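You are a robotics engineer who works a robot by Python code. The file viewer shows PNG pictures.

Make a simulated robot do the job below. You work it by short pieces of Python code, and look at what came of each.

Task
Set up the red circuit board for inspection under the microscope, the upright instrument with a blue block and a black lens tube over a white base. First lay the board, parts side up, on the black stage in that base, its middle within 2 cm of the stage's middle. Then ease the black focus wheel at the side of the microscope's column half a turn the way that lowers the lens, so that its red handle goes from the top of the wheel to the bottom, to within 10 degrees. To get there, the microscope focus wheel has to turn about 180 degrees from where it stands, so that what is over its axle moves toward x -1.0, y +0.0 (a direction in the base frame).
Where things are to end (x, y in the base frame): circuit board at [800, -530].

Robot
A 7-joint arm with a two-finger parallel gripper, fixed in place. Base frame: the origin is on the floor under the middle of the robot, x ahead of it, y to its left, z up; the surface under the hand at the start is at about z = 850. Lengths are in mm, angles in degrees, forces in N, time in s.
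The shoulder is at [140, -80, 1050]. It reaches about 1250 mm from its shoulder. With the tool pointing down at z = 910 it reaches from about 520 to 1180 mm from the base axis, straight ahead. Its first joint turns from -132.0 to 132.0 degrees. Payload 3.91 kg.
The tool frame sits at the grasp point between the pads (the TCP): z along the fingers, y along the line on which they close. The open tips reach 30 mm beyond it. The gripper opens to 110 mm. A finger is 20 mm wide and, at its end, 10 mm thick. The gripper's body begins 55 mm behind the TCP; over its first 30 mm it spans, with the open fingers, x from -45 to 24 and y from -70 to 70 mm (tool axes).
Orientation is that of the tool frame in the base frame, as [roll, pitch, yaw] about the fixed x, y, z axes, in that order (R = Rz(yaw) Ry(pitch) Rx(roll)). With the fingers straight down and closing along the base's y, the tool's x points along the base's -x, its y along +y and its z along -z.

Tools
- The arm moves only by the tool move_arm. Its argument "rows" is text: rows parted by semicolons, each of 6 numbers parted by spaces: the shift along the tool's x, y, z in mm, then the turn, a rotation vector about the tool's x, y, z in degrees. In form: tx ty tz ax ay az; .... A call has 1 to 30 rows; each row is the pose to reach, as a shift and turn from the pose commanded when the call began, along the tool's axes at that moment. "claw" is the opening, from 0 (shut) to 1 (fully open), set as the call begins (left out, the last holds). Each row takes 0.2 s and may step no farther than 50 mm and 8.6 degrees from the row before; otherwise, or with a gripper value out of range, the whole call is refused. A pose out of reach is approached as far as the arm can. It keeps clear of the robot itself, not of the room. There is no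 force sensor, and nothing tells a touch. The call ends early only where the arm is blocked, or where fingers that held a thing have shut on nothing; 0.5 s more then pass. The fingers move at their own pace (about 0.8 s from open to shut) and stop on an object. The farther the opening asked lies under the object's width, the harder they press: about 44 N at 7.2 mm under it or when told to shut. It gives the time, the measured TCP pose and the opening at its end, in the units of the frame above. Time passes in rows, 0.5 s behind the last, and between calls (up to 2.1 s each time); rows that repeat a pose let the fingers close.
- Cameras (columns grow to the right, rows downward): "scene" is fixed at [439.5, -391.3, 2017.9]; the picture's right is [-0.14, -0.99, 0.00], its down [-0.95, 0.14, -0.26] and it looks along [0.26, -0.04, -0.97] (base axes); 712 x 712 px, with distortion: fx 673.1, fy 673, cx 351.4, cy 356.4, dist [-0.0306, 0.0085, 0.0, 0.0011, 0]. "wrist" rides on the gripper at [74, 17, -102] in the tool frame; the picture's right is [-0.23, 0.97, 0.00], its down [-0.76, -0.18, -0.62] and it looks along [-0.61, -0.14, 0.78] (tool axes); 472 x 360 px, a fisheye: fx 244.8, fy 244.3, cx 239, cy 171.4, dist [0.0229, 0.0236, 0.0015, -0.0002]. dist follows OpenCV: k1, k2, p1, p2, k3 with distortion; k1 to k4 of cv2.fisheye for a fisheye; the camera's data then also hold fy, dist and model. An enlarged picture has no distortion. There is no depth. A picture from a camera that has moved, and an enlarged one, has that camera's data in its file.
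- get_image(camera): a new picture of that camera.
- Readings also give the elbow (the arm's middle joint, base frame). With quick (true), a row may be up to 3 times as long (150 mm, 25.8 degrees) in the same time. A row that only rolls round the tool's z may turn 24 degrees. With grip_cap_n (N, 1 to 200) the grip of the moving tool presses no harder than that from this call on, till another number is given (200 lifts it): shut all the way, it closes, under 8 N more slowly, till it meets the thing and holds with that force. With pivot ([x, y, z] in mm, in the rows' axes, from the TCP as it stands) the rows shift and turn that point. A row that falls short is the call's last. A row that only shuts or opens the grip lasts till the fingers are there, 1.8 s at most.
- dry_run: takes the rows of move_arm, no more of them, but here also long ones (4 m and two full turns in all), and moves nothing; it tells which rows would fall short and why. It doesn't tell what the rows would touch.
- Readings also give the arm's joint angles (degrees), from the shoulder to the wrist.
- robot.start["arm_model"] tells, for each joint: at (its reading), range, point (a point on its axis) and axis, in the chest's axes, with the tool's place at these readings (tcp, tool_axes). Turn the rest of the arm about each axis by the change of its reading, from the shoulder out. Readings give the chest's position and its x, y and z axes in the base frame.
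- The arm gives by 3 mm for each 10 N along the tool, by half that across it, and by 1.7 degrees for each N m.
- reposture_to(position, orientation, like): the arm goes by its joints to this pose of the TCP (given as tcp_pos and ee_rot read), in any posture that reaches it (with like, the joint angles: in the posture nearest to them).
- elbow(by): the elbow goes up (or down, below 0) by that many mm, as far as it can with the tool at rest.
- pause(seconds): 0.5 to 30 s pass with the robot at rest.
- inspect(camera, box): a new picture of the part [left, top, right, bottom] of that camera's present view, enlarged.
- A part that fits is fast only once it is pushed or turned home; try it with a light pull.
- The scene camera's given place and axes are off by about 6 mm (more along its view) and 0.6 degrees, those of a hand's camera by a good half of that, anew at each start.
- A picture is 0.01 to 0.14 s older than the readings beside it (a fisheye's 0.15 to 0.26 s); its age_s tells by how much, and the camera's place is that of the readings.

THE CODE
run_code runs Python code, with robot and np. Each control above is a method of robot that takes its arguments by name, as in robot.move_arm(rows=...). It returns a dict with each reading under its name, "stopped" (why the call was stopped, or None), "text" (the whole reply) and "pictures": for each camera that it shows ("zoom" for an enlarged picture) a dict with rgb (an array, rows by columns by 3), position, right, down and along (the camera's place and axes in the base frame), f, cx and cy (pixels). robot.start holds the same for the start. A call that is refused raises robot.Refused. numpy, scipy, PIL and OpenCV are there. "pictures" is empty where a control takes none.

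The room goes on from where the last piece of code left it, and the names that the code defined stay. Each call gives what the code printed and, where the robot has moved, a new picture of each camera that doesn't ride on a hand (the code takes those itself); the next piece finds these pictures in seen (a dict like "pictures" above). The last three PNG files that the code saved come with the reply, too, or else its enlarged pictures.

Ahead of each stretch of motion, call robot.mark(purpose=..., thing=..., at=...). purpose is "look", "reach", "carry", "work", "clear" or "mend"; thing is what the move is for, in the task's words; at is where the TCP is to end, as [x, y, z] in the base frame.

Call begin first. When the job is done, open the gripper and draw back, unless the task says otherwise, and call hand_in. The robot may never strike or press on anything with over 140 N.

Request:
begin()

```text
The code runs in /workdir/runs/start0.
clock: 0.0
tcp_pos: [503.0, -54.1, 1398.8]
ee_rot: [180.0, -0.1, 180.0]
opening: 110.2
joint angles: [-0.8, -19.3, 2.3, 111.2, 0.8, 88.2, 3.0]
elbow: [1.5, -76.8, 1574.9]
chest position: [140.8, 0.5, 1049.2]
chest axes: [[1.0, 0.0004, 0.0], [-0.0004, 1.0, 0.0], [0.0, 0.0, 1.0]]
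at 0 s; pictures: scene
```

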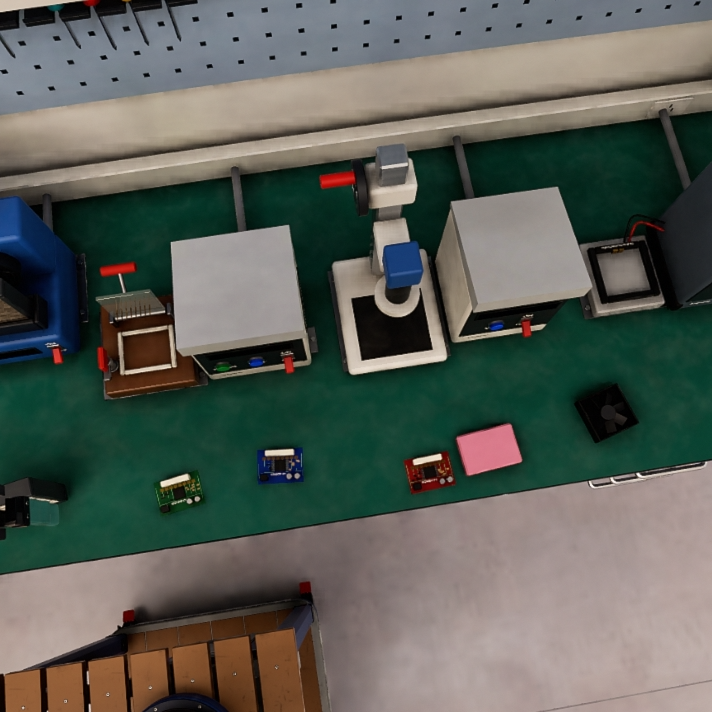

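```python
from PIL import Image
import cv2, json
print({k:v for k,v in robot.start.items() if k!='pictures'})
def save(p,name): Image.fromarray(p['rgb']).save(name)
def meta(p): return {k:v for k,v in p.items() if k!='rgb'}
S=robot.start['pictures']['scene']; print(meta(S))
z1=robot.inspect(camera='scene',box=[300,130,480,310])['pictures']['zoom']; save(z1,'z1.png')
z2=robot.inspect(camera='scene',box=[310,230,470,390])['pictures']['zoom']; save(z2,'z2.png')
z3=robot.inspect(camera='scene',box=[380,410,500,530])['pictures']['zoom']; save(z3,'z3.png')
print(meta(z1),z1['rgb'].shape)
```

```text
{'stopped': None, 'text': 'clock: 0.0\ntcp_pos: [503.0, -54.1, 1398.8]\nee_rot: [180.0, -0.1, 180.0]\nopening: 110.2\njoint angles: [-0.8, -19.3, 2.3, 111.2, 0.8, 88.2, 3.0]\nelbow: [1.5, -76.8, 1574.9]\nchest position: [140.8, 0.5, 1049.2]\nchest axes: [[1.0, 0.0004, 0.0], [-0.0004, 1.0, 0.0], [0.0, 0.0, 1.0]]', 'clock': 0.0, 'tcp_pos': [503.0, -54.1, 1398.8], 'ee_rot': [180.0, -0.1, 180.0], 'opening': 110.2, 'joint angles': [-0.8, -19.3, 2.3, 111.2, 0.8, 88.2, 3.0], 'elbow': [1.5, -76.8, 1574.9], 'chest position': [140.8, 0.5, 1049.2], 'chest axes': [[1.0, 0.0004, 0.0], [-0.0004, 1.0, 0.0], [0.0, 0.0, 1.0]], 'arm_model': {'at': [-0.83, -19.34, 2.31, 111.15, 0.77, 88.17, 2.96], 'range': [[-129.0, 129.0], [-84.0, 118.0], [-147.0, 147.0], [2.0, 147.0], [-164.0, 164.0], [-115.0, 115.0], [-172.0, 172.0]], 'point': [[0.0, -80.0, -169.8], [0.0, -80.0, 0.2], [-53.7, -80.7, 153.3], [-137.1, -80.1, 525.2], [23.7, -71.2, 564.6], [362.5, -53.5, 553.8], [362.5, -53.5, 483.8]], 'axis': [[0.0, 0.0, -1.0], [-0.0145, 0.9999, 0.0], [-0.3311, -0.0048, 0.9436], [-0.0525, 0.9985, -0.0134], [0.9981, 0.0521, -0.0319], [-0.0521, 0.9986, 0.0], [-0.0001, 0.0, -1.0]], 'slides': [False, False, False, False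, False, False, False], 'tcp': [362.5, -53.5, 348.8], 'tool_axes': [[-1.0, -0.0004, 0.0001], [-0.0004, 1.0, 0.0], [-0.0001, 0.0, -1.0]]}}
{'position': array([ 439.5, -391.3, 2017.9]), 'right': array([-0.1441, -0.9896,  0.    ]), 'down': array([-0.955 ,  0.1391, -0.262 ]), 'along': array([ 0.2593, -0.0378, -0.9651]), 'f': 673.1, 'cx': 351.4, 'cy': 356.4, 'fy': 673.0, 'dist': array([-0.0306,  0.0085,  0.    ,  0.0011,  0.    ]), 'model': 'radial', 'age_s': 0.036}
{'position': array([ 439.5, -391.3, 2017.9]), 'right': array([-0.1441, -0.9896,  0.    ]), 'down': array([-0.955 ,  0.1391, -0.262 ]), 'along': array([ 0.2593, -0.0378, -0.9651]), 'f': 2648.5, 'cx': 203.9, 'cy': 894.6, 'age_s': 0.036} (712, 712, 3)
at 0 s; pictures: z1.png, z2.png, z3.png
```

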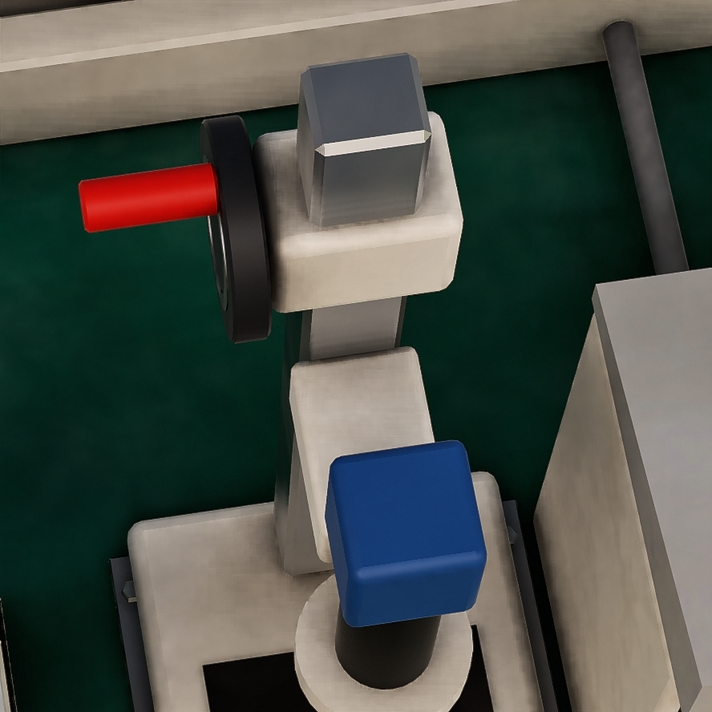

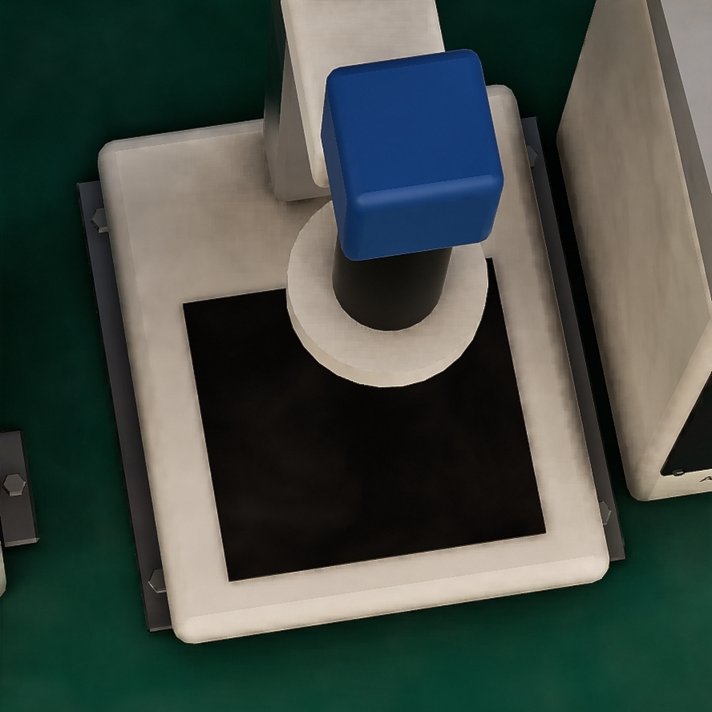

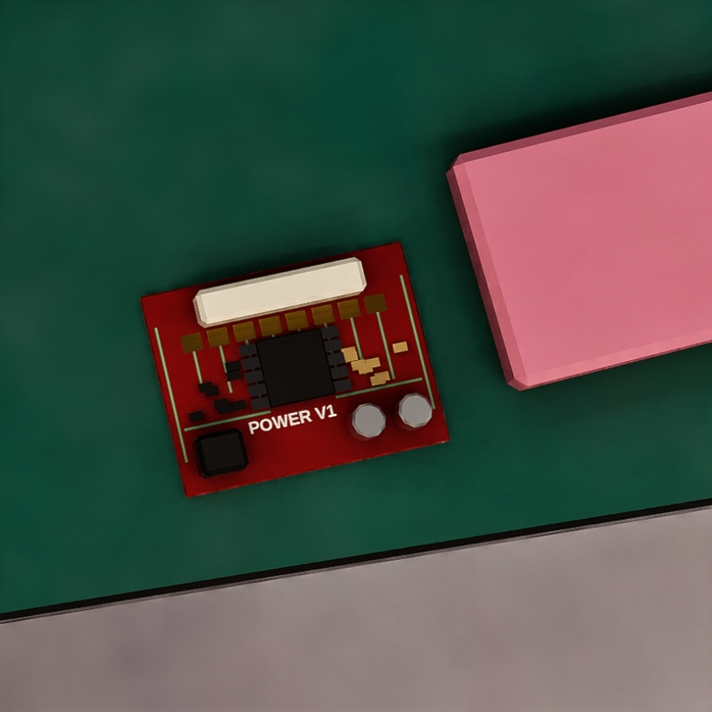

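```python
from scipy.spatial.transform import Rotation as Rot
def ray(p,u,v):
    K=np.array([[p['f'],0,p['cx']],[0,p.get('fy',p['f']),p['cy']],[0,0,1.]])
    pt=np.array([[[u,v]]],float)
    if p.get('model')=='radial': x,y=cv2.undistortPoints(pt,K,np.array(p['dist']))[0,0]
    elif p.get('model'): x,y=cv2.fisheye.undistortPoints(pt,K,np.array(p['dist']))[0,0]
    else: x,y=(u-K[0,2])/K[0,0],(v-K[1,2])/K[1,1]
    d=x*np.array(p['right'])+y*np.array(p['down'])+np.array(p['along'])
    return np.array(p['position'],float),d/np.linalg.norm(d)
def onp(p,u,v,val,ax=2):
    o,d=ray(p,u,v); return o+d*(val-o[ax])/d[ax]
def proj(p,P):
    P=np.atleast_2d(np.array(P,float))-np.array(p['position'])
    C=np.stack([P@p['right'],P@p['down'],P@p['along']],1)
    K=np.array([[p['f'],0,p['cx']],[0,p.get('fy',p['f']),p['cy']],[0,0,1.]])
    if p.get('model')=='radial': return cv2.projectPoints(C,np.zeros(3),np.zeros(3),K,np.array(p['dist']))[0][:,0]
    if p.get('model'): return cv2.fisheye.projectPoints(C[None],np.zeros(3),np.zeros(3),K,np.array(p['dist']))[0][0]
    return (C/C[:,2:])@K.T[:,:2]
def tri(obs):
    A=np.zeros((3,3));b=np.zeros(3)
    for p,u,v in obs:
        o,d=ray(p,u,v);M=np.eye(3)-np.outer(d,d);A+=M;b+=M@o
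    X=np.linalg.solve(A,b)
    return X,[np.linalg.norm(np.cross(X-ray(p,u,v)[0],ray(p,u,v)[1])).round(1) for p,u,v in obs]
np.set_printoptions(precision=1,suppress=True)
for uv in [(141,296),(401,241),(450,441),(186,496)]: print('board',onp(z3,*uv,853))
for uv in [(447,170),(512,388)]: print('pink',onp(z3,*uv,870))
for uv in [(0,615),(712,501)]: print('edge',onp(z3,*uv,850))
for z in (870,880,890):
  print([onp(z2,*uv,z) for uv in [(183,303),(493,258),(546,533),(229,581)]])
W0=robot.get_image(camera='wrist')['pictures']['wrist']; print(meta(W0))
Image.fromarray(W0['rgb']).resize((944,720),Image.LANCZOS).save('w0.png')
z4=robot.inspect(camera='scene',box=[0,440,120,560])['pictures']['zoom']; save(z4,'z4.png')
z5=robot.inspect(camera='scene',box=[310,130,430,250])['pictures']['zoom']; save(z5,'z5.png')
```

```text
board [ 556.4 -499.5  853. ]
board [ 561.2 -577.4  853. ]
board [ 502.5 -580.9  853. ]
board [ 498.1 -502.9  853. ]
pink [ 577.7 -591.6  870. ]
pink [ 513.7 -598.4  870. ]
edge [ 472.9 -444.9  850. ]
edge [ 475. -653.  850.]
[array([ 856.4, -451.6,  870. ]), array([ 857.4, -579.8,  870. ]), array([ 739.2, -580.7,  870. ]), array([ 737.9, -452.8,  870. ])]
[array([ 852.7, -451. ,  880. ]), array([ 853.8, -578.2,  880. ]), array([ 736.6, -579.1,  880. ]), array([ 735.3, -452.2,  880. ])]
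[array([ 849.1, -450.5,  890. ]), array([ 850.1, -576.5,  890. ]), array([ 734. , -577.4,  890. ]), array([ 732.7, -451.7,  890. ])]
{'position': array([ 429.3,  -37.5, 1500.2]), 'right': array([0.2, 1. , 0. ]), 'down': array([ 0.8, -0.2,  0.6]), 'along': array([ 0.6, -0.1, -0.8]), 'f': 244.8, 'cx': 239.0, 'cy': 171.4, 'fy': 244.3, 'dist': array([ 0.,  0.,  0., -0.]), 'model': 'fisheye', 'age_s': 0.227}
at 0 s; pictures: w0.png, z4.png, z5.png
```

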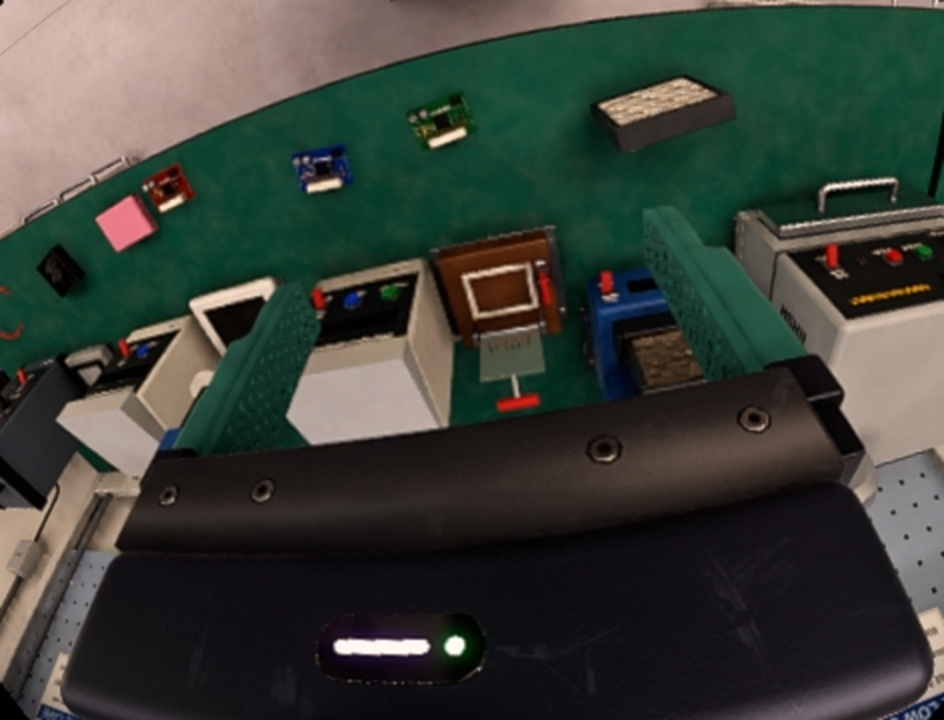

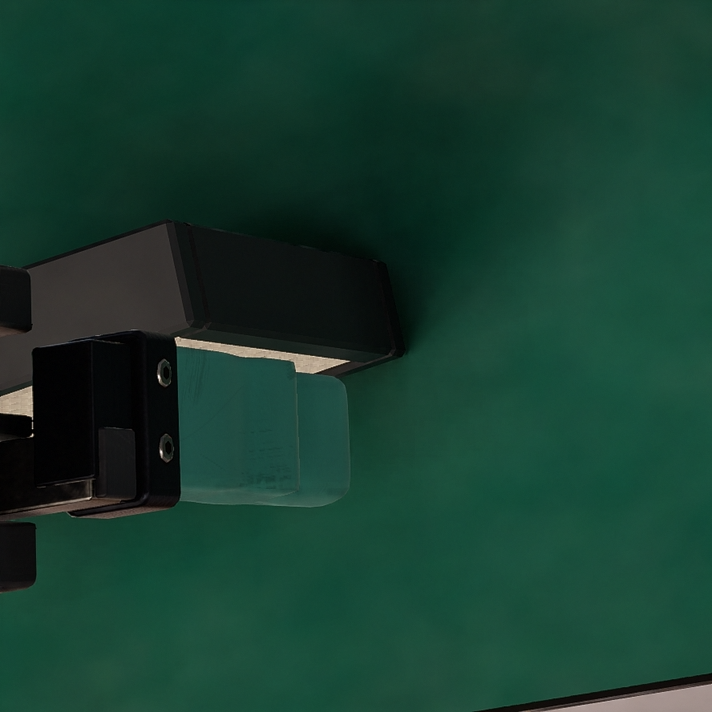

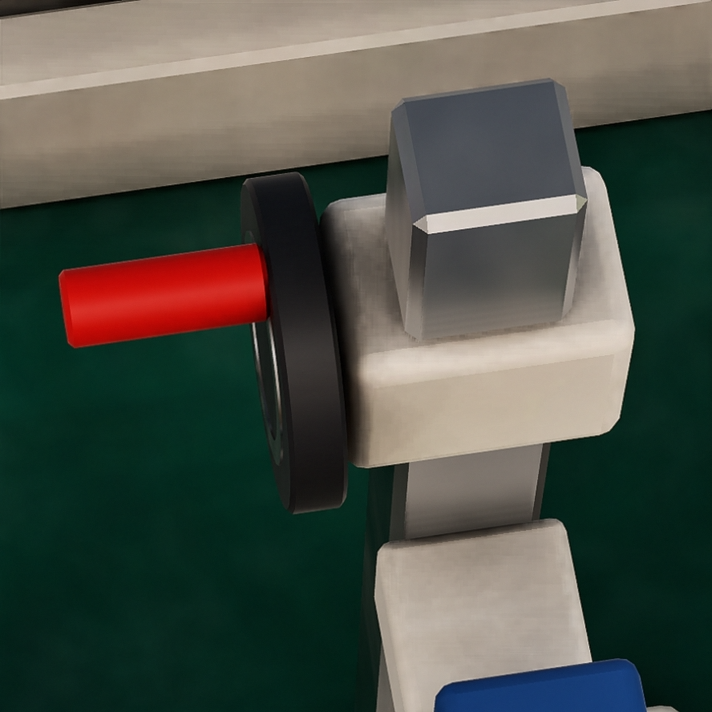

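```python
np.set_printoptions(precision=3,suppress=True)
wa=robot.inspect(camera='wrist',box=[40,70,120,140])['pictures']['zoom']; save(wa,'wa.png'); print(meta(wa),wa['rgb'].shape)
wb=robot.inspect(camera='wrist',box=[60,125,170,235])['pictures']['zoom']; save(wb,'wb.png'); print(meta(wb),wb['rgb'].shape)
wc=robot.inspect(camera='wrist',box=[135,30,255,120])['pictures']['zoom']; save(wc,'wc.png'); print(meta(wc),wc['rgb'].shape)
```

```text
{'position': array([ 429.3,  -37.5, 1500.2]), 'right': array([0.226, 0.974, 0.   ]), 'down': array([ 0.761, -0.177,  0.623]), 'along': array([ 0.607, -0.141, -0.782]), 'f': 845.8, 'cx': 917.4, 'cy': 529.0, 'age_s': 0.227} (472, 472, 3)
{'position': array([ 429.3,  -37.5, 1500.2]), 'right': array([0.226, 0.974, 0.   ]), 'down': array([ 0.761, -0.177,  0.623]), 'along': array([ 0.607, -0.141, -0.782]), 'f': 778.8, 'cx': 696.8, 'cy': 201.2, 'age_s': 0.227} (472, 472, 3)
{'position': array([ 429.3,  -37.5, 1500.2]), 'right': array([0.226, 0.974, 0.   ]), 'down': array([ 0.761, -0.177,  0.623]), 'along': array([ 0.607, -0.141, -0.782]), 'f': 818.1, 'cx': 412.1, 'cy': 604.0, 'age_s': 0.227} (472, 472, 3)
at 0 s; pictures: wa.png, wb.png, wc.png
```

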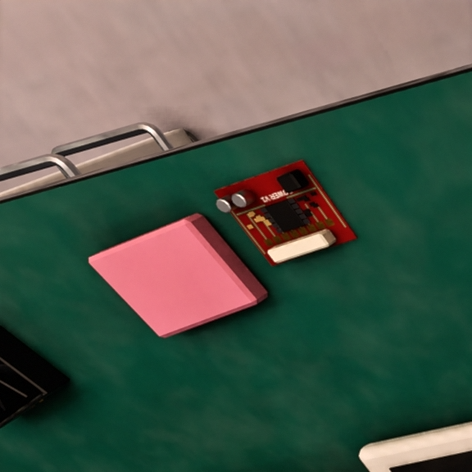

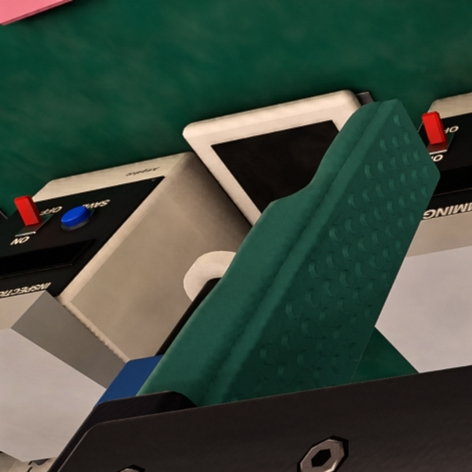

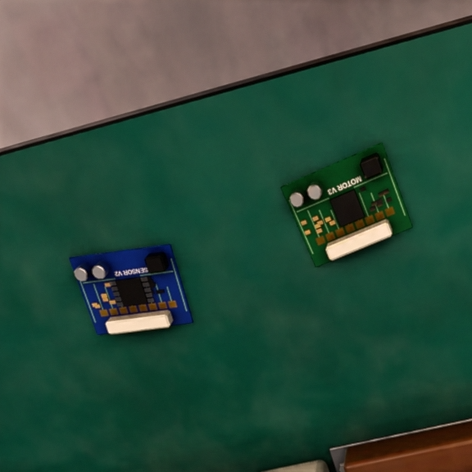

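```python
np.set_printoptions(precision=1,suppress=True)
for a,b in zip([(141,296),(401,241),(450,441),(186,496)],[(357,238),(272,266),(214,191),(303,160)]):
    print(tri([(z3,*a),(wa,*b)]), onp(wa,*b,853))
for a,b in zip([(546,533),(229,581)],[(211,145),(332,120)]):
    print(tri([(z2,*a),(wb,*b)]), onp(wb,*b,875))
# ring light
print('ring',tri([(z2,388,280),(wb,218,280)]))
print('blue',tri([(z2,490,235),(wb,126,363)]))
for z in (950,1000,1050,1100,1150,1200,1250):
    print(z,'ring',onp(z2,388,280,z),np.linalg.norm(onp(z2,288,290,z)-onp(z2,488,275,z)).round(),'blue',onp(z2,412,120,z),'col',onp(z5,485,148,z),'handle',onp(z5,65,308,z),onp(z5,264,282,z))
print('col base',onp(z2,285,200,875),onp(z2,272,195,875))
print('base',[onp(z2,*uv,875) for uv in [(100,143),(512,85),(608,560),(178,622)]])
for z in (950,1000,1050):
    print('boxL',[onp(S,*uv,z) for uv in [(171,241),(289,225),(304,330),(177,348)]])
    print('boxR',[onp(S,*uv,z) for uv in [(451,202),(558,187),(591,286),(477,303)]])
print(onp(S,310,366,850),onp(S,208,379,850),onp(S,455,342,850),onp(S,435,262,850))
```

```text
(array([ 554.2, -498.3,  867. ]), [np.float64(0.8), np.float64(0.8)]) [ 556.2 -508.6  853. ]
(array([ 558.7, -575.3,  867.1]), [np.float64(1.1), np.float64(1.1)]) [ 560.5 -587.3  853. ]
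(array([ 500.8, -578.9,  865.8]), [np.float64(0.9), np.float64(0.9)]) [ 501.3 -589.9  853. ]
(array([ 496.7, -501.8,  865.6]), [np.float64(0.7), np.float64(0.7)]) [ 497.3 -511.   853. ]
(array([ 732.1, -577.2,  893.4]), [np.float64(1.0), np.float64(1.0)]) [ 740.2 -593.7  875. ]
(array([ 731.4, -451.5,  894.2]), [np.float64(0.2), np.float64(0.2)]) [ 740.7 -464.7  875. ]
ring (array([ 783.2, -516.5, 1045. ]), [np.float64(7.9), np.float64(7.9)])
blue (array([ 767.4, -537.4, 1134.3]), [np.float64(1.6), np.float64(1.6)])
950 ring [ 825.3 -525.7  950. ] 76.0 blue [ 888.6 -545.5  950. ] col [1087.  -558.8  950. ] handle [1051.7 -425.5  950. ] [1051.7 -485.8  950. ]
1000 ring [ 807.2 -519.4 1000. ] 73.0 blue [ 867.6 -538.2 1000. ] col [1056.7 -551.  1000. ] handle [1023.  -423.9 1000. ] [1023.1 -481.4 1000. ]
1050 ring [ 789.1 -513.1 1050. ] 69.0 blue [ 846.6 -531.  1050. ] col [1026.4 -543.2 1050. ] handle [ 994.4 -422.3 1050. ] [ 994.4 -477.  1050. ]
1100 ring [ 771.1 -506.8 1100. ] 66.0 blue [ 825.6 -523.8 1100. ] col [ 996.1 -535.3 1100. ] handle [ 965.7 -420.7 1100. ] [ 965.7 -472.6 1100. ]
1150 ring [ 753.  -500.5 1150. ] 62.0 blue [ 804.5 -516.6 1150. ] col [ 965.8 -527.5 1150. ] handle [ 937.  -419.1 1150. ] [ 937.1 -468.1 1150. ]
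1200 ring [ 735.  -494.2 1200. ] 58.0 blue [ 783.5 -509.4 1200. ] col [ 935.4 -519.6 1200. ] handle [ 908.4 -417.5 1200. ] [ 908.4 -463.7 1200. ]
1250 ring [ 716.9 -487.9 1250. ] 55.0 blue [ 762.5 -502.2 1250. ] col [ 905.1 -511.8 1250. ] handle [ 879.7 -415.9 1250. ] [ 879.7 -459.3 1250. ]
col base [ 892.8 -499.1  875. ] [ 895.7 -494.1  875. ]
base [array([ 928.6, -427.6,  875. ]), array([ 929.6, -599.8,  875. ]), array([ 723.4, -602.3,  875. ]), array([ 722.9, -430.2,  875. ])]
boxL [array([ 976.3, -153.9,  950. ]), array([ 976.4, -359.8,  950. ]), array([ 782.8, -361.7,  950. ]), array([ 782.2, -149.7,  950. ])]
boxR [array([ 979.4, -646.7,  950. ]), array([ 981.5, -840.1,  950. ]), array([ 790.4, -853.3,  950. ]), array([ 788.1, -655.5,  950. ])]
boxL [array([ 951.1, -165. , 1000. ]), array([ 951.3, -361.3, 1000. ]), array([ 766.7, -363.1, 1000. ]), array([ 766.2, -161. , 1000. ])]
boxR [array([ 954.1, -634.7, 1000. ]), array([ 956.2, -819. , 1000. ]), array([ 774. , -831.7, 1000. ]), array([ 771.8, -643.1, 1000. ])]
boxL [array([ 926. , -176.1, 1050. ]), array([ 926.1, -362.8, 1050. ]), array([ 750.6, -364.5, 1050. ]), array([ 750.1, -172.3, 1050. ])]
boxR [array([ 928.8, -622.8, 1050. ]), array([ 930.8, -798. , 1050. ]), array([ 757.5, -810.1, 1050. ]), array([ 755.4, -630.8, 1050. ])]
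[ 746.3 -361.1  850. ] [ 748.8 -177.7  850. ] [ 753.  -626.4  850. ] [ 911.9 -618.1  850. ]
at 0 s; pictures: none, as the robot has not moved
```

```python
from scipy.spatial.transform import Slerp, RotationSpline
from scipy.interpolate import PchipInterpolator, CubicSpline
def Rof(rpy): return Rot.from_euler('xyz',rpy,degrees=True)
R0=Rot.from_matrix(np.diag([-1.,1,-1]))
def Rt(tilt,yaw=0): return Rot.from_euler('z',yaw,degrees=True)*Rot.from_euler('y',-tilt,degrees=True)*R0
cmd=[np.array(robot.start['tcp_pos']),R0]
def rows_of(poses,base=None):
    p0,r0=base or cmd
    return '; '.join(' '.join('%.3f'%v for v in np.r_[r0.inv().apply(np.array(p,float)-p0),(r0.inv()*r).as_rotvec(degrees=True)]) for p,r in poses)
def path(wps,step=40,ang=7,ease=True,nmin=2):
    P=np.array([cmd[0]]+[w[0] for w in wps],float); Rs=Rot.concatenate([cmd[1]]+[w[1] for w in wps])
    d=[max(np.linalg.norm(P[i+1]-P[i])/(wps[i][2] if len(wps[i])>2 else step),np.degrees((Rs[i].inv()*Rs[i+1]).magnitude())/ang,1e-3) for i in range(len(wps))]
    s=np.r_[0,np.cumsum(d)]; f=PchipInterpolator(s,P); g=Slerp(s,Rs)
    n=max(nmin,int(np.ceil(s[-1]))+(1 if ease else 0))
    while True:
        w=np.ones(n)
        if ease and n>2: w[0]=w[-1]=.5
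        t=np.minimum(np.cumsum(w)/w.sum()*s[-1],s[-1])
        out=[(f(x),g(x)) for x in t]; al=[tuple(cmd)]+out
        if all(np.linalg.norm(al[i+1][0]-al[i][0])<49.5 and np.degrees((al[i][1].inv()*al[i+1][1]).magnitude())<8.5 for i in range(n)): return out
        n+=1
last=None
def go(poses,**kw):
    global last
    r=robot.move_arm(rows=rows_of(poses),**kw); last=r
    cmd[0]=np.array(poses[-1][0],float); cmd[1]=poses[-1][1]
    print(r['text']); print('cmd',cmd[0],cmd[1].as_euler('xyz',degrees=True),'stopped',r['stopped'])
    return r
print(Rt(50).as_matrix())
def Rw(th):
    # tool z along -y; th=0: tool x up; turning with the wheel (top toward -x)
    return Rot.from_euler('y',-th,degrees=True)*Rot.from_matrix(np.array([[0,0,1],[-1,0,0],[0,-1,0.]]).T)
print(np.linalg.det(np.array([[0,0,1],[-1,0,0],[0,-1,0.]])))
seq=[((490,-440,1170),Rt(45,2)),((490,-550,940),Rt(50,2.8)),((512,-550,876),Rt(50,2.8)),((600,-540,930),Rt(50,0)),((783,-530,903),Rt(50,0)),((680,-500,960),Rt(50,0))]
print(robot.dry_run(rows=rows_of(seq))['text'])
```

```text
[[-0.6  0.   0.8]
 [ 0.   1.   0. ]
 [-0.8  0.  -0.6]]
1.0
every row is in reach
at 0 s; pictures: scene
```

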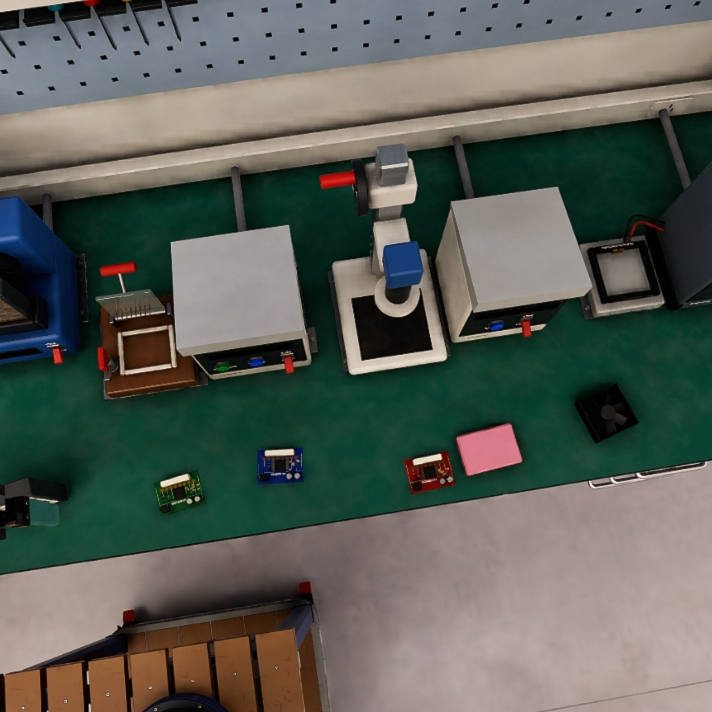

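```python
robot.mark(purpose='reach',thing='red circuit board',at=[512,-550,876])
r=go(path([((490,-450,1175),Rt(48,2.5))],step=46),claw=0.82)
W1=robot.get_image(camera='wrist')['pictures']['wrist']
def big(p,name,k=2): Image.fromarray(p['rgb']).resize((p['rgb'].shape[1]*k,p['rgb'].shape[0]*k),Image.LANCZOS).save(name)
big(W1,'w1.png')
```

```text
clock: 2.8
tcp_pos: [487.8, -450.6, 1173.5]
ee_rot: [179.7, 48.0, -177.5]
opening: 90.3
joint angles: [-27.3, -25.7, -75.0, 132.7, 29.5, 27.6, -78.6]
elbow: [-35.8, -222.0, 1540.1]
joints allow a turn about the tool's z of: [280.0, -180.0]
chest position: [140.8, 0.4, 1049.2]
chest axes: [[1.0, 0.0004, 0.0], [-0.0004, 1.0, 0.0001], [0.0, -0.0001, 1.0]]
cmd [ 490. -450. 1175.] [-180.    48.  -177.5] stopped None
at 3 s; pictures: scene, w1.png
```

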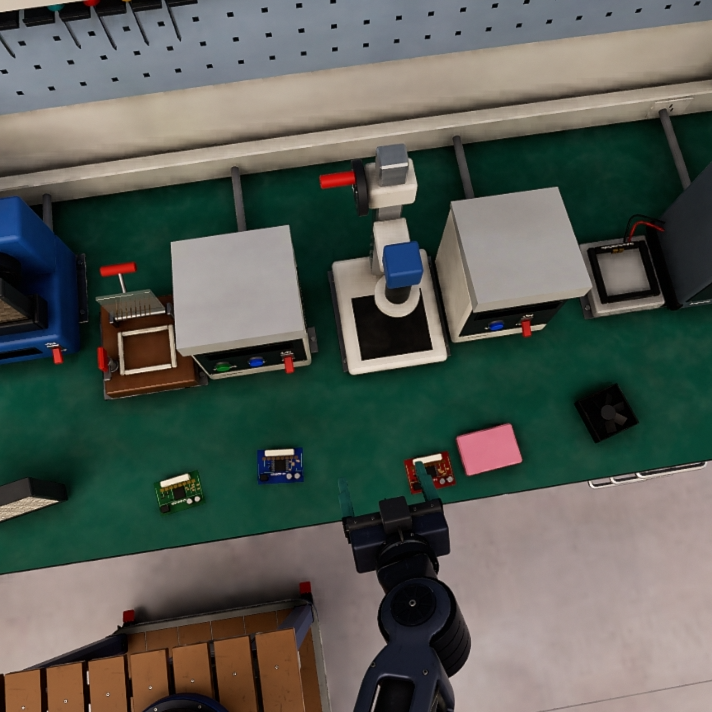

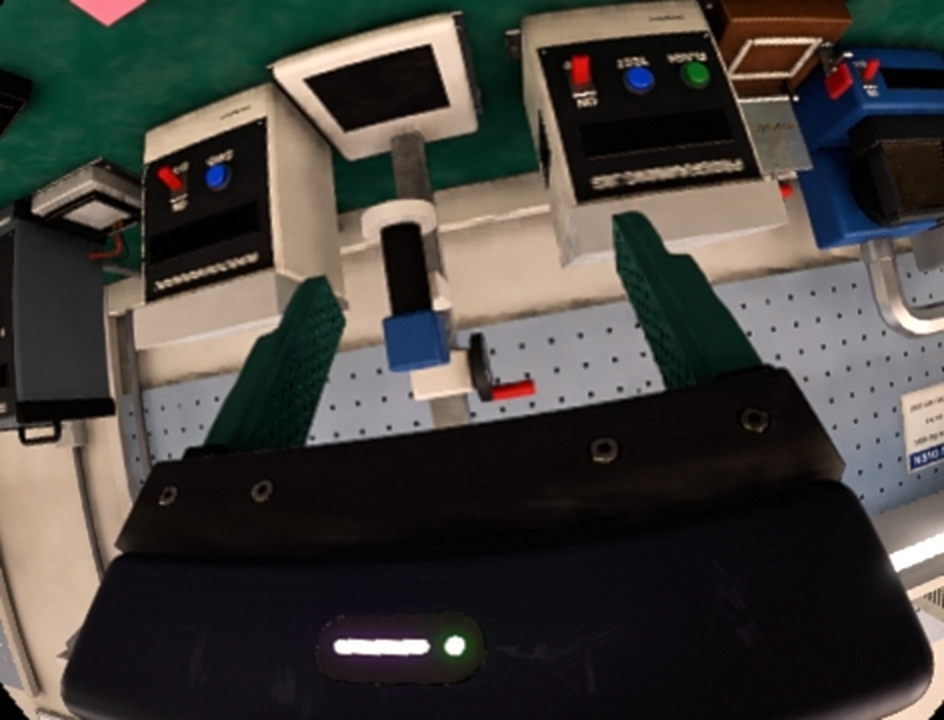

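```python
def zoom(cam,box,name):
    r=robot.inspect(camera=cam,box=box); p=r['pictures']['zoom']; save(p,name); return p
w1a=zoom('wrist',[185,140,275,220],'a.png')
w1b=zoom('wrist',[130,0,250,125],'b.png')
s1=zoom('scene',[320,450,480,610],'c.png')
print(meta(w1a),meta(W1),w1a['rgb'].shape,w1b['rgb'].shape)
print(robot.get_image(camera='wrist')['text'])
```

```text
{'position': array([ 363.3, -439.8, 1187.7]), 'right': array([0.1, 1. , 0.2]), 'down': array([ 0.1, -0.2,  1. ]), 'along': array([ 1. , -0.1, -0.1]), 'f': 1252.6, 'cx': 283.8, 'cy': 190.0, 'age_s': 0.224} {'position': array([ 363.3, -439.8, 1187.7]), 'right': array([0.1, 1. , 0.2]), 'down': array([ 0.1, -0.2,  1. ]), 'along': array([ 1. , -0.1, -0.1]), 'f': 244.8, 'cx': 239.0, 'cy': 171.4, 'fy': 244.3, 'dist': array([ 0.,  0.,  0., -0.]), 'model': 'fisheye', 'age_s': 0.224} (472, 472, 3) (472, 472, 3)
taken
at 3 s; pictures: a.png, b.png, c.png
```

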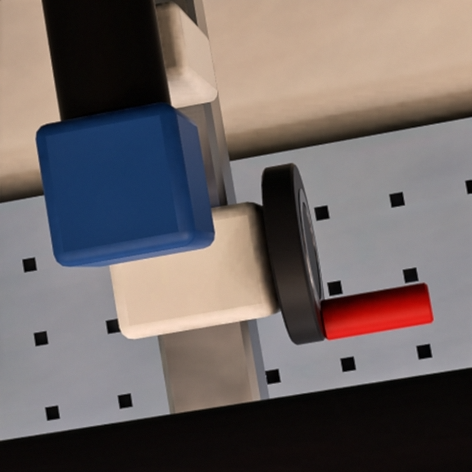

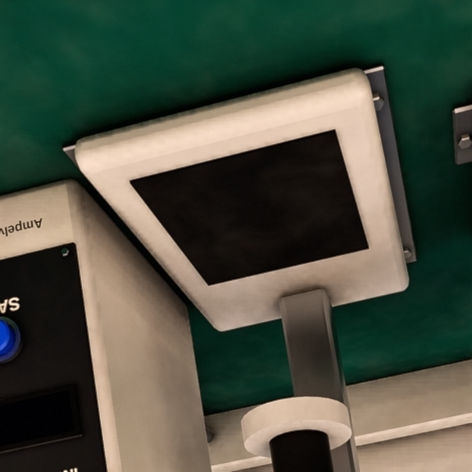

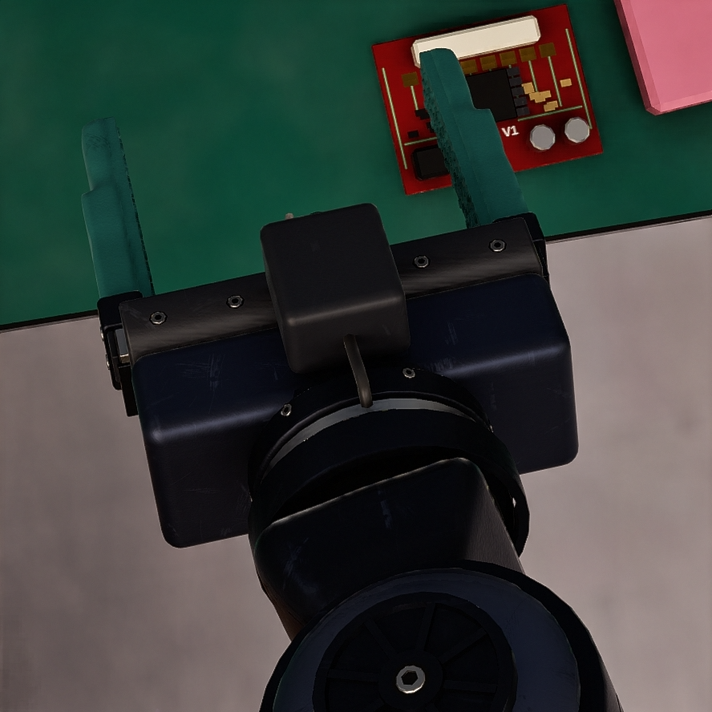

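```python
from scipy.optimize import least_squares
z6=zoom('scene',[140,400,320,560],'a.png')
def adj(p,e):
    q=dict(p); M=np.stack([p['right'],p['down'],p['along']],1).astype(float)
    q['position']=np.array(p['position'])+M@e[:3]
    M2=M@Rot.from_rotvec(e[3:6],degrees=True).as_matrix()
    q['right'],q['down'],q['along']=M2.T; return q
def iss(p): return p['position'][2]>2000
OBS={}
for i,(a,b) in enumerate(zip([(141,296),(401,241),(450,441),(186,496)],[(357,238),(272,266),(214,191),(303,160)])): OBS['b%d'%i]=[(z3,*a),(wa,*b)]
OBS['s0']=[(z2,183,303),(w1b,369,248)]
OBS['s1']=[(z2,493,258),(w1b,209,285)]
OBS['s2']=[(z2,546,533),(w1b,130,180),(wb,211,145)]
OBS['s3']=[(z2,229,581),(w1b,335,129),(wb,332,120)]
OBS['htip']=[(z5,64,309),(w1a,430,302)]
OBS['hroot']=[(z5,265,281),(w1a,324,320)]
ZP={'b0':(853,3),'b1':(853,3),'b2':(853,3),'b3':(853,3)}
def ba(verbose=True):
    global ES,EW,PT
    names=list(OBS); X0=np.concatenate([np.zeros(12)]+[tri(OBS[n])[0] for n in names])
    pre={n:[(p,np.stack([p['right'],p['down'],p['along']],1).astype(float),ray(p,u,v)[1]) for p,u,v in OBS[n]] for n in names}
    def res(x):
        es,ew=x[:6],x[6:12]; r=[es/np.array([5,5,8,.5,.5,.5]),ew/np.array([2.5,2.5,4,.3,.3,.3])]
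        Ms={True:Rot.from_rotvec(es[3:],degrees=True).as_matrix(),False:Rot.from_rotvec(ew[3:],degrees=True).as_matrix()}
        for i,n in enumerate(names):
            X=x[12+3*i:15+3*i]
            for p,M,d in pre[n]:
                s=bool(iss(p)); e=es if s else ew
                o=p['position']+M@e[:3]; dd=M@Ms[s]@np.linalg.solve(M,d)
                r.append(np.cross(X-o,dd)/(0.5 if s else 0.4+0.001*np.linalg.norm(X-o)))
            if n in ZP: r.append([(X[2]-ZP[n][0])/ZP[n][1]])
        return np.concatenate(r)
    s=least_squares(res,X0); ES,EW=s.x[:6],s.x[6:12]; sd=np.sqrt(np.diag(np.linalg.inv(s.jac.T@s.jac)))
    PT={n:s.x[12+3*i:15+3*i] for i,n in enumerate(names)}
    with np.printoptions(precision=2): print('cost',s.cost,ES,EW)
    if verbose:
        for i,n in enumerate(names): print(n,PT[n],sd[12+3*i:15+3*i],[float(v) for v in tri([(C(p),u,v) for p,u,v in OBS[n]])[1]])
def C(p): return adj(p,ES if iss(p) else EW)
ba()
xw=PT['hroot'][0]
print('wheel top/bot',onp(C(w1a),310,344,xw,0),onp(C(w1a),279,164,xw,0))
for x in (765,): print('ring front',onp(C(w1b),292,397,x,0),onp(C(w1b),295,418,x,0))
print('ring sides',onp(C(w1b),245,445,800,0),onp(C(w1b),352,432,800,0))
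```

```text
cost 9.429386935909742 [  7.55  -1.96 -14.74   0.26   0.43   0.92] [ 1.79 -0.1  -1.75 -0.01 -0.2  -0.33]
b0 [ 557.7 -514.7  851.7] [4.  3.5 2.1] [0.5, 0.5]
b1 [ 561.4 -593.7  852.4] [4.1 3.6 2.2] [0.0, 0.0]
b2 [ 501.7 -596.2  852.7] [4.  3.7 2.2] [0.0, 0.0]
b3 [ 498.5 -517.1  852. ] [4.  3.6 2.2] [0.6, 0.6]
s0 [ 860.9 -471.   875.6] [4.5 3.1 3.1] [0.1, 0.1]
s1 [ 859.7 -600.3  876.2] [4.6 3.3 2.9] [0.4, 0.4]
s2 [ 741.  -599.7  873.8] [4.3 3.4 2.3] [0.8, 0.5, 1.1]
s3 [ 742.1 -470.3  872.8] [4.3 3.1 2.5] [0.7, 0.4, 0.7]
htip [ 914.5 -436.3 1205.4] [3.7 2.7 3.3] [0.4, 0.4]
hroot [ 914.2 -483.7 1205.5] [3.7 2.7 3.2] [0.2, 0.2]
wheel top/bot [ 914.2 -491.9 1214.8] [ 914.2 -491.9 1134.1]
ring front [ 765.  -527.5 1018.6] [ 765.  -527.8 1032.1]
ring sides [ 800.  -572.5 1029.8] [ 800. -499. 1036.]
at 3 s; pictures: a.png
```

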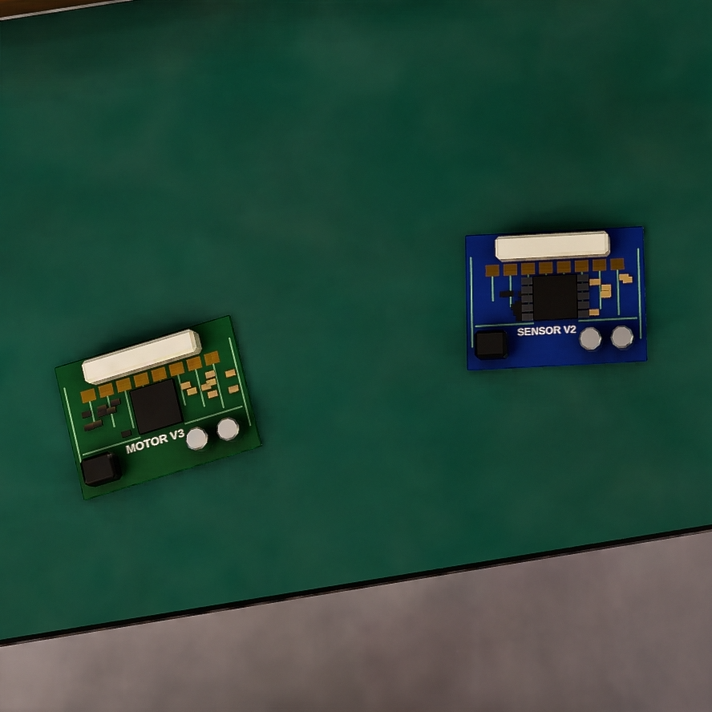

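```python
r=go(path([((495,-530,1020),Rt(49.5,2.6)),((502,-554,925),Rt(50,2.6))],step=44))
W2=robot.get_image(camera='wrist')['pictures']['wrist']; big(W2,'w1.png')
print(proj(C(W2),[PT['b%d'%i] for i in range(4)]))
s2=zoom('scene',[380,420,500,540],'c.png')
```

```text
clock: 4.8
tcp_pos: [502.5, -554.7, 923.2]
ee_rot: [179.8, 49.8, -177.6]
opening: 90.3
joint angles: [-60.7, -52.3, -114.7, 129.8, 17.8, 6.2, -93.0]
elbow: [-39.1, -481.2, 1365.4]
joints allow a turn about the tool's z of: [320.0, -170.0]
chest position: [140.8, 0.4, 1049.2]
chest axes: [[1.0, 0.0003, 0.0], [-0.0003, 1.0, 0.0001], [0.0, -0.0001, 1.0]]
cmd [ 502. -554.  925.] [-180.    50.  -177.4] stopped None
[[277.7  72.5]
 [183.8  94.5]
 [150.   65.7]
 [277.9  32.2]]
at 5 s; pictures: scene, w1.png, c.png
```

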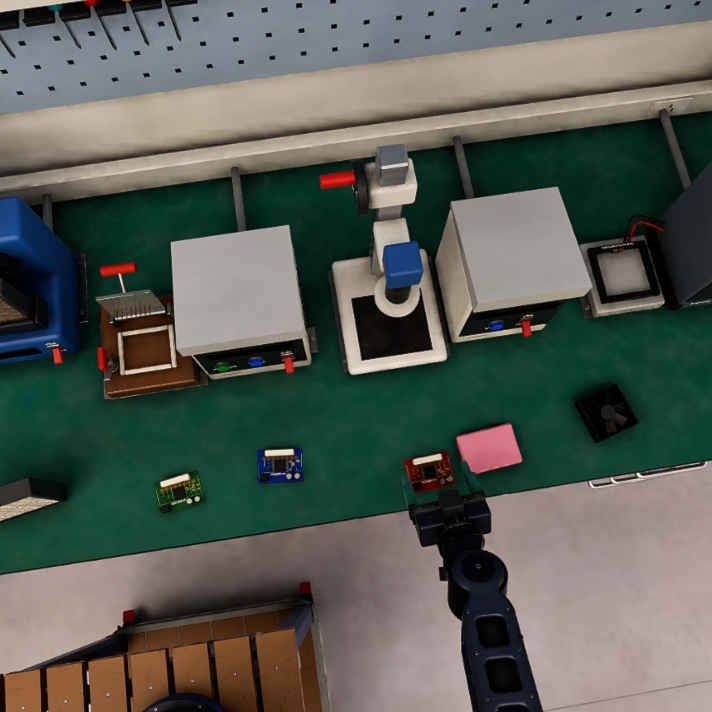

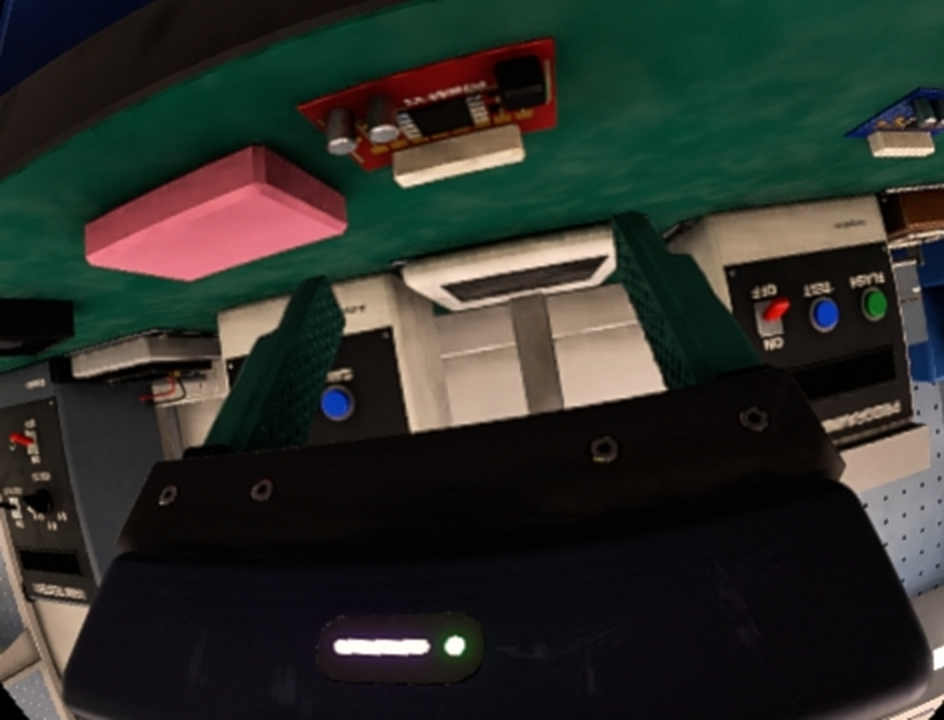

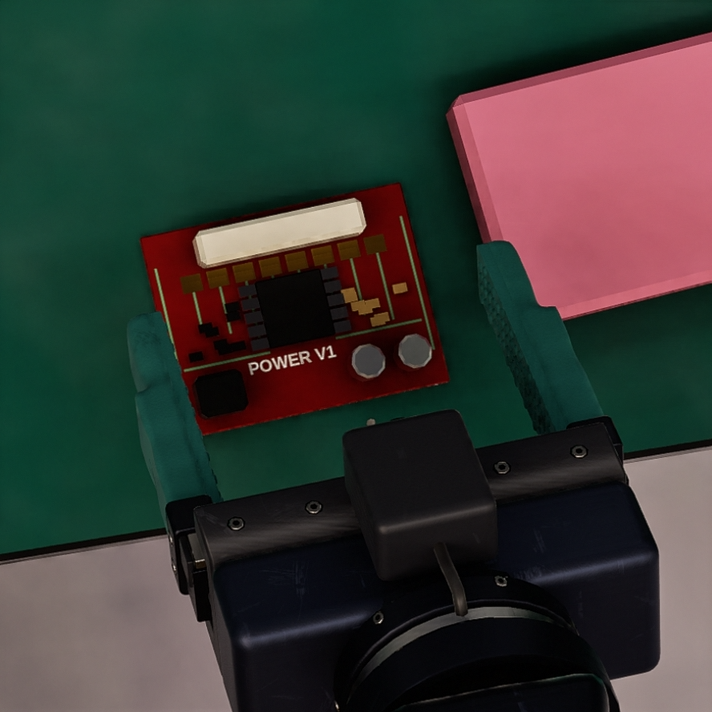

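```python
w2a=zoom('wrist',[215,5,295,85],'a.png')
w2b=zoom('wrist',[115,35,205,125],'b.png')
w2c=zoom('wrist',[195,85,335,190],'c.png')
for p,n in ((w2a,'a.png'),(w2b,'b.png'),(w2c,'c.png')): big(p,n)
print(meta(w2a))
```

```text
{'position': array([ 375.5, -542.2,  932. ]), 'right': array([0.1, 1. , 0.2]), 'down': array([ 0. , -0.2,  1. ]), 'along': array([ 1. , -0.1, -0. ]), 'f': 1072.4, 'cx': 151.4, 'cy': 866.6, 'age_s': 0.21}
at 5 s; pictures: a.png, b.png, c.png
```

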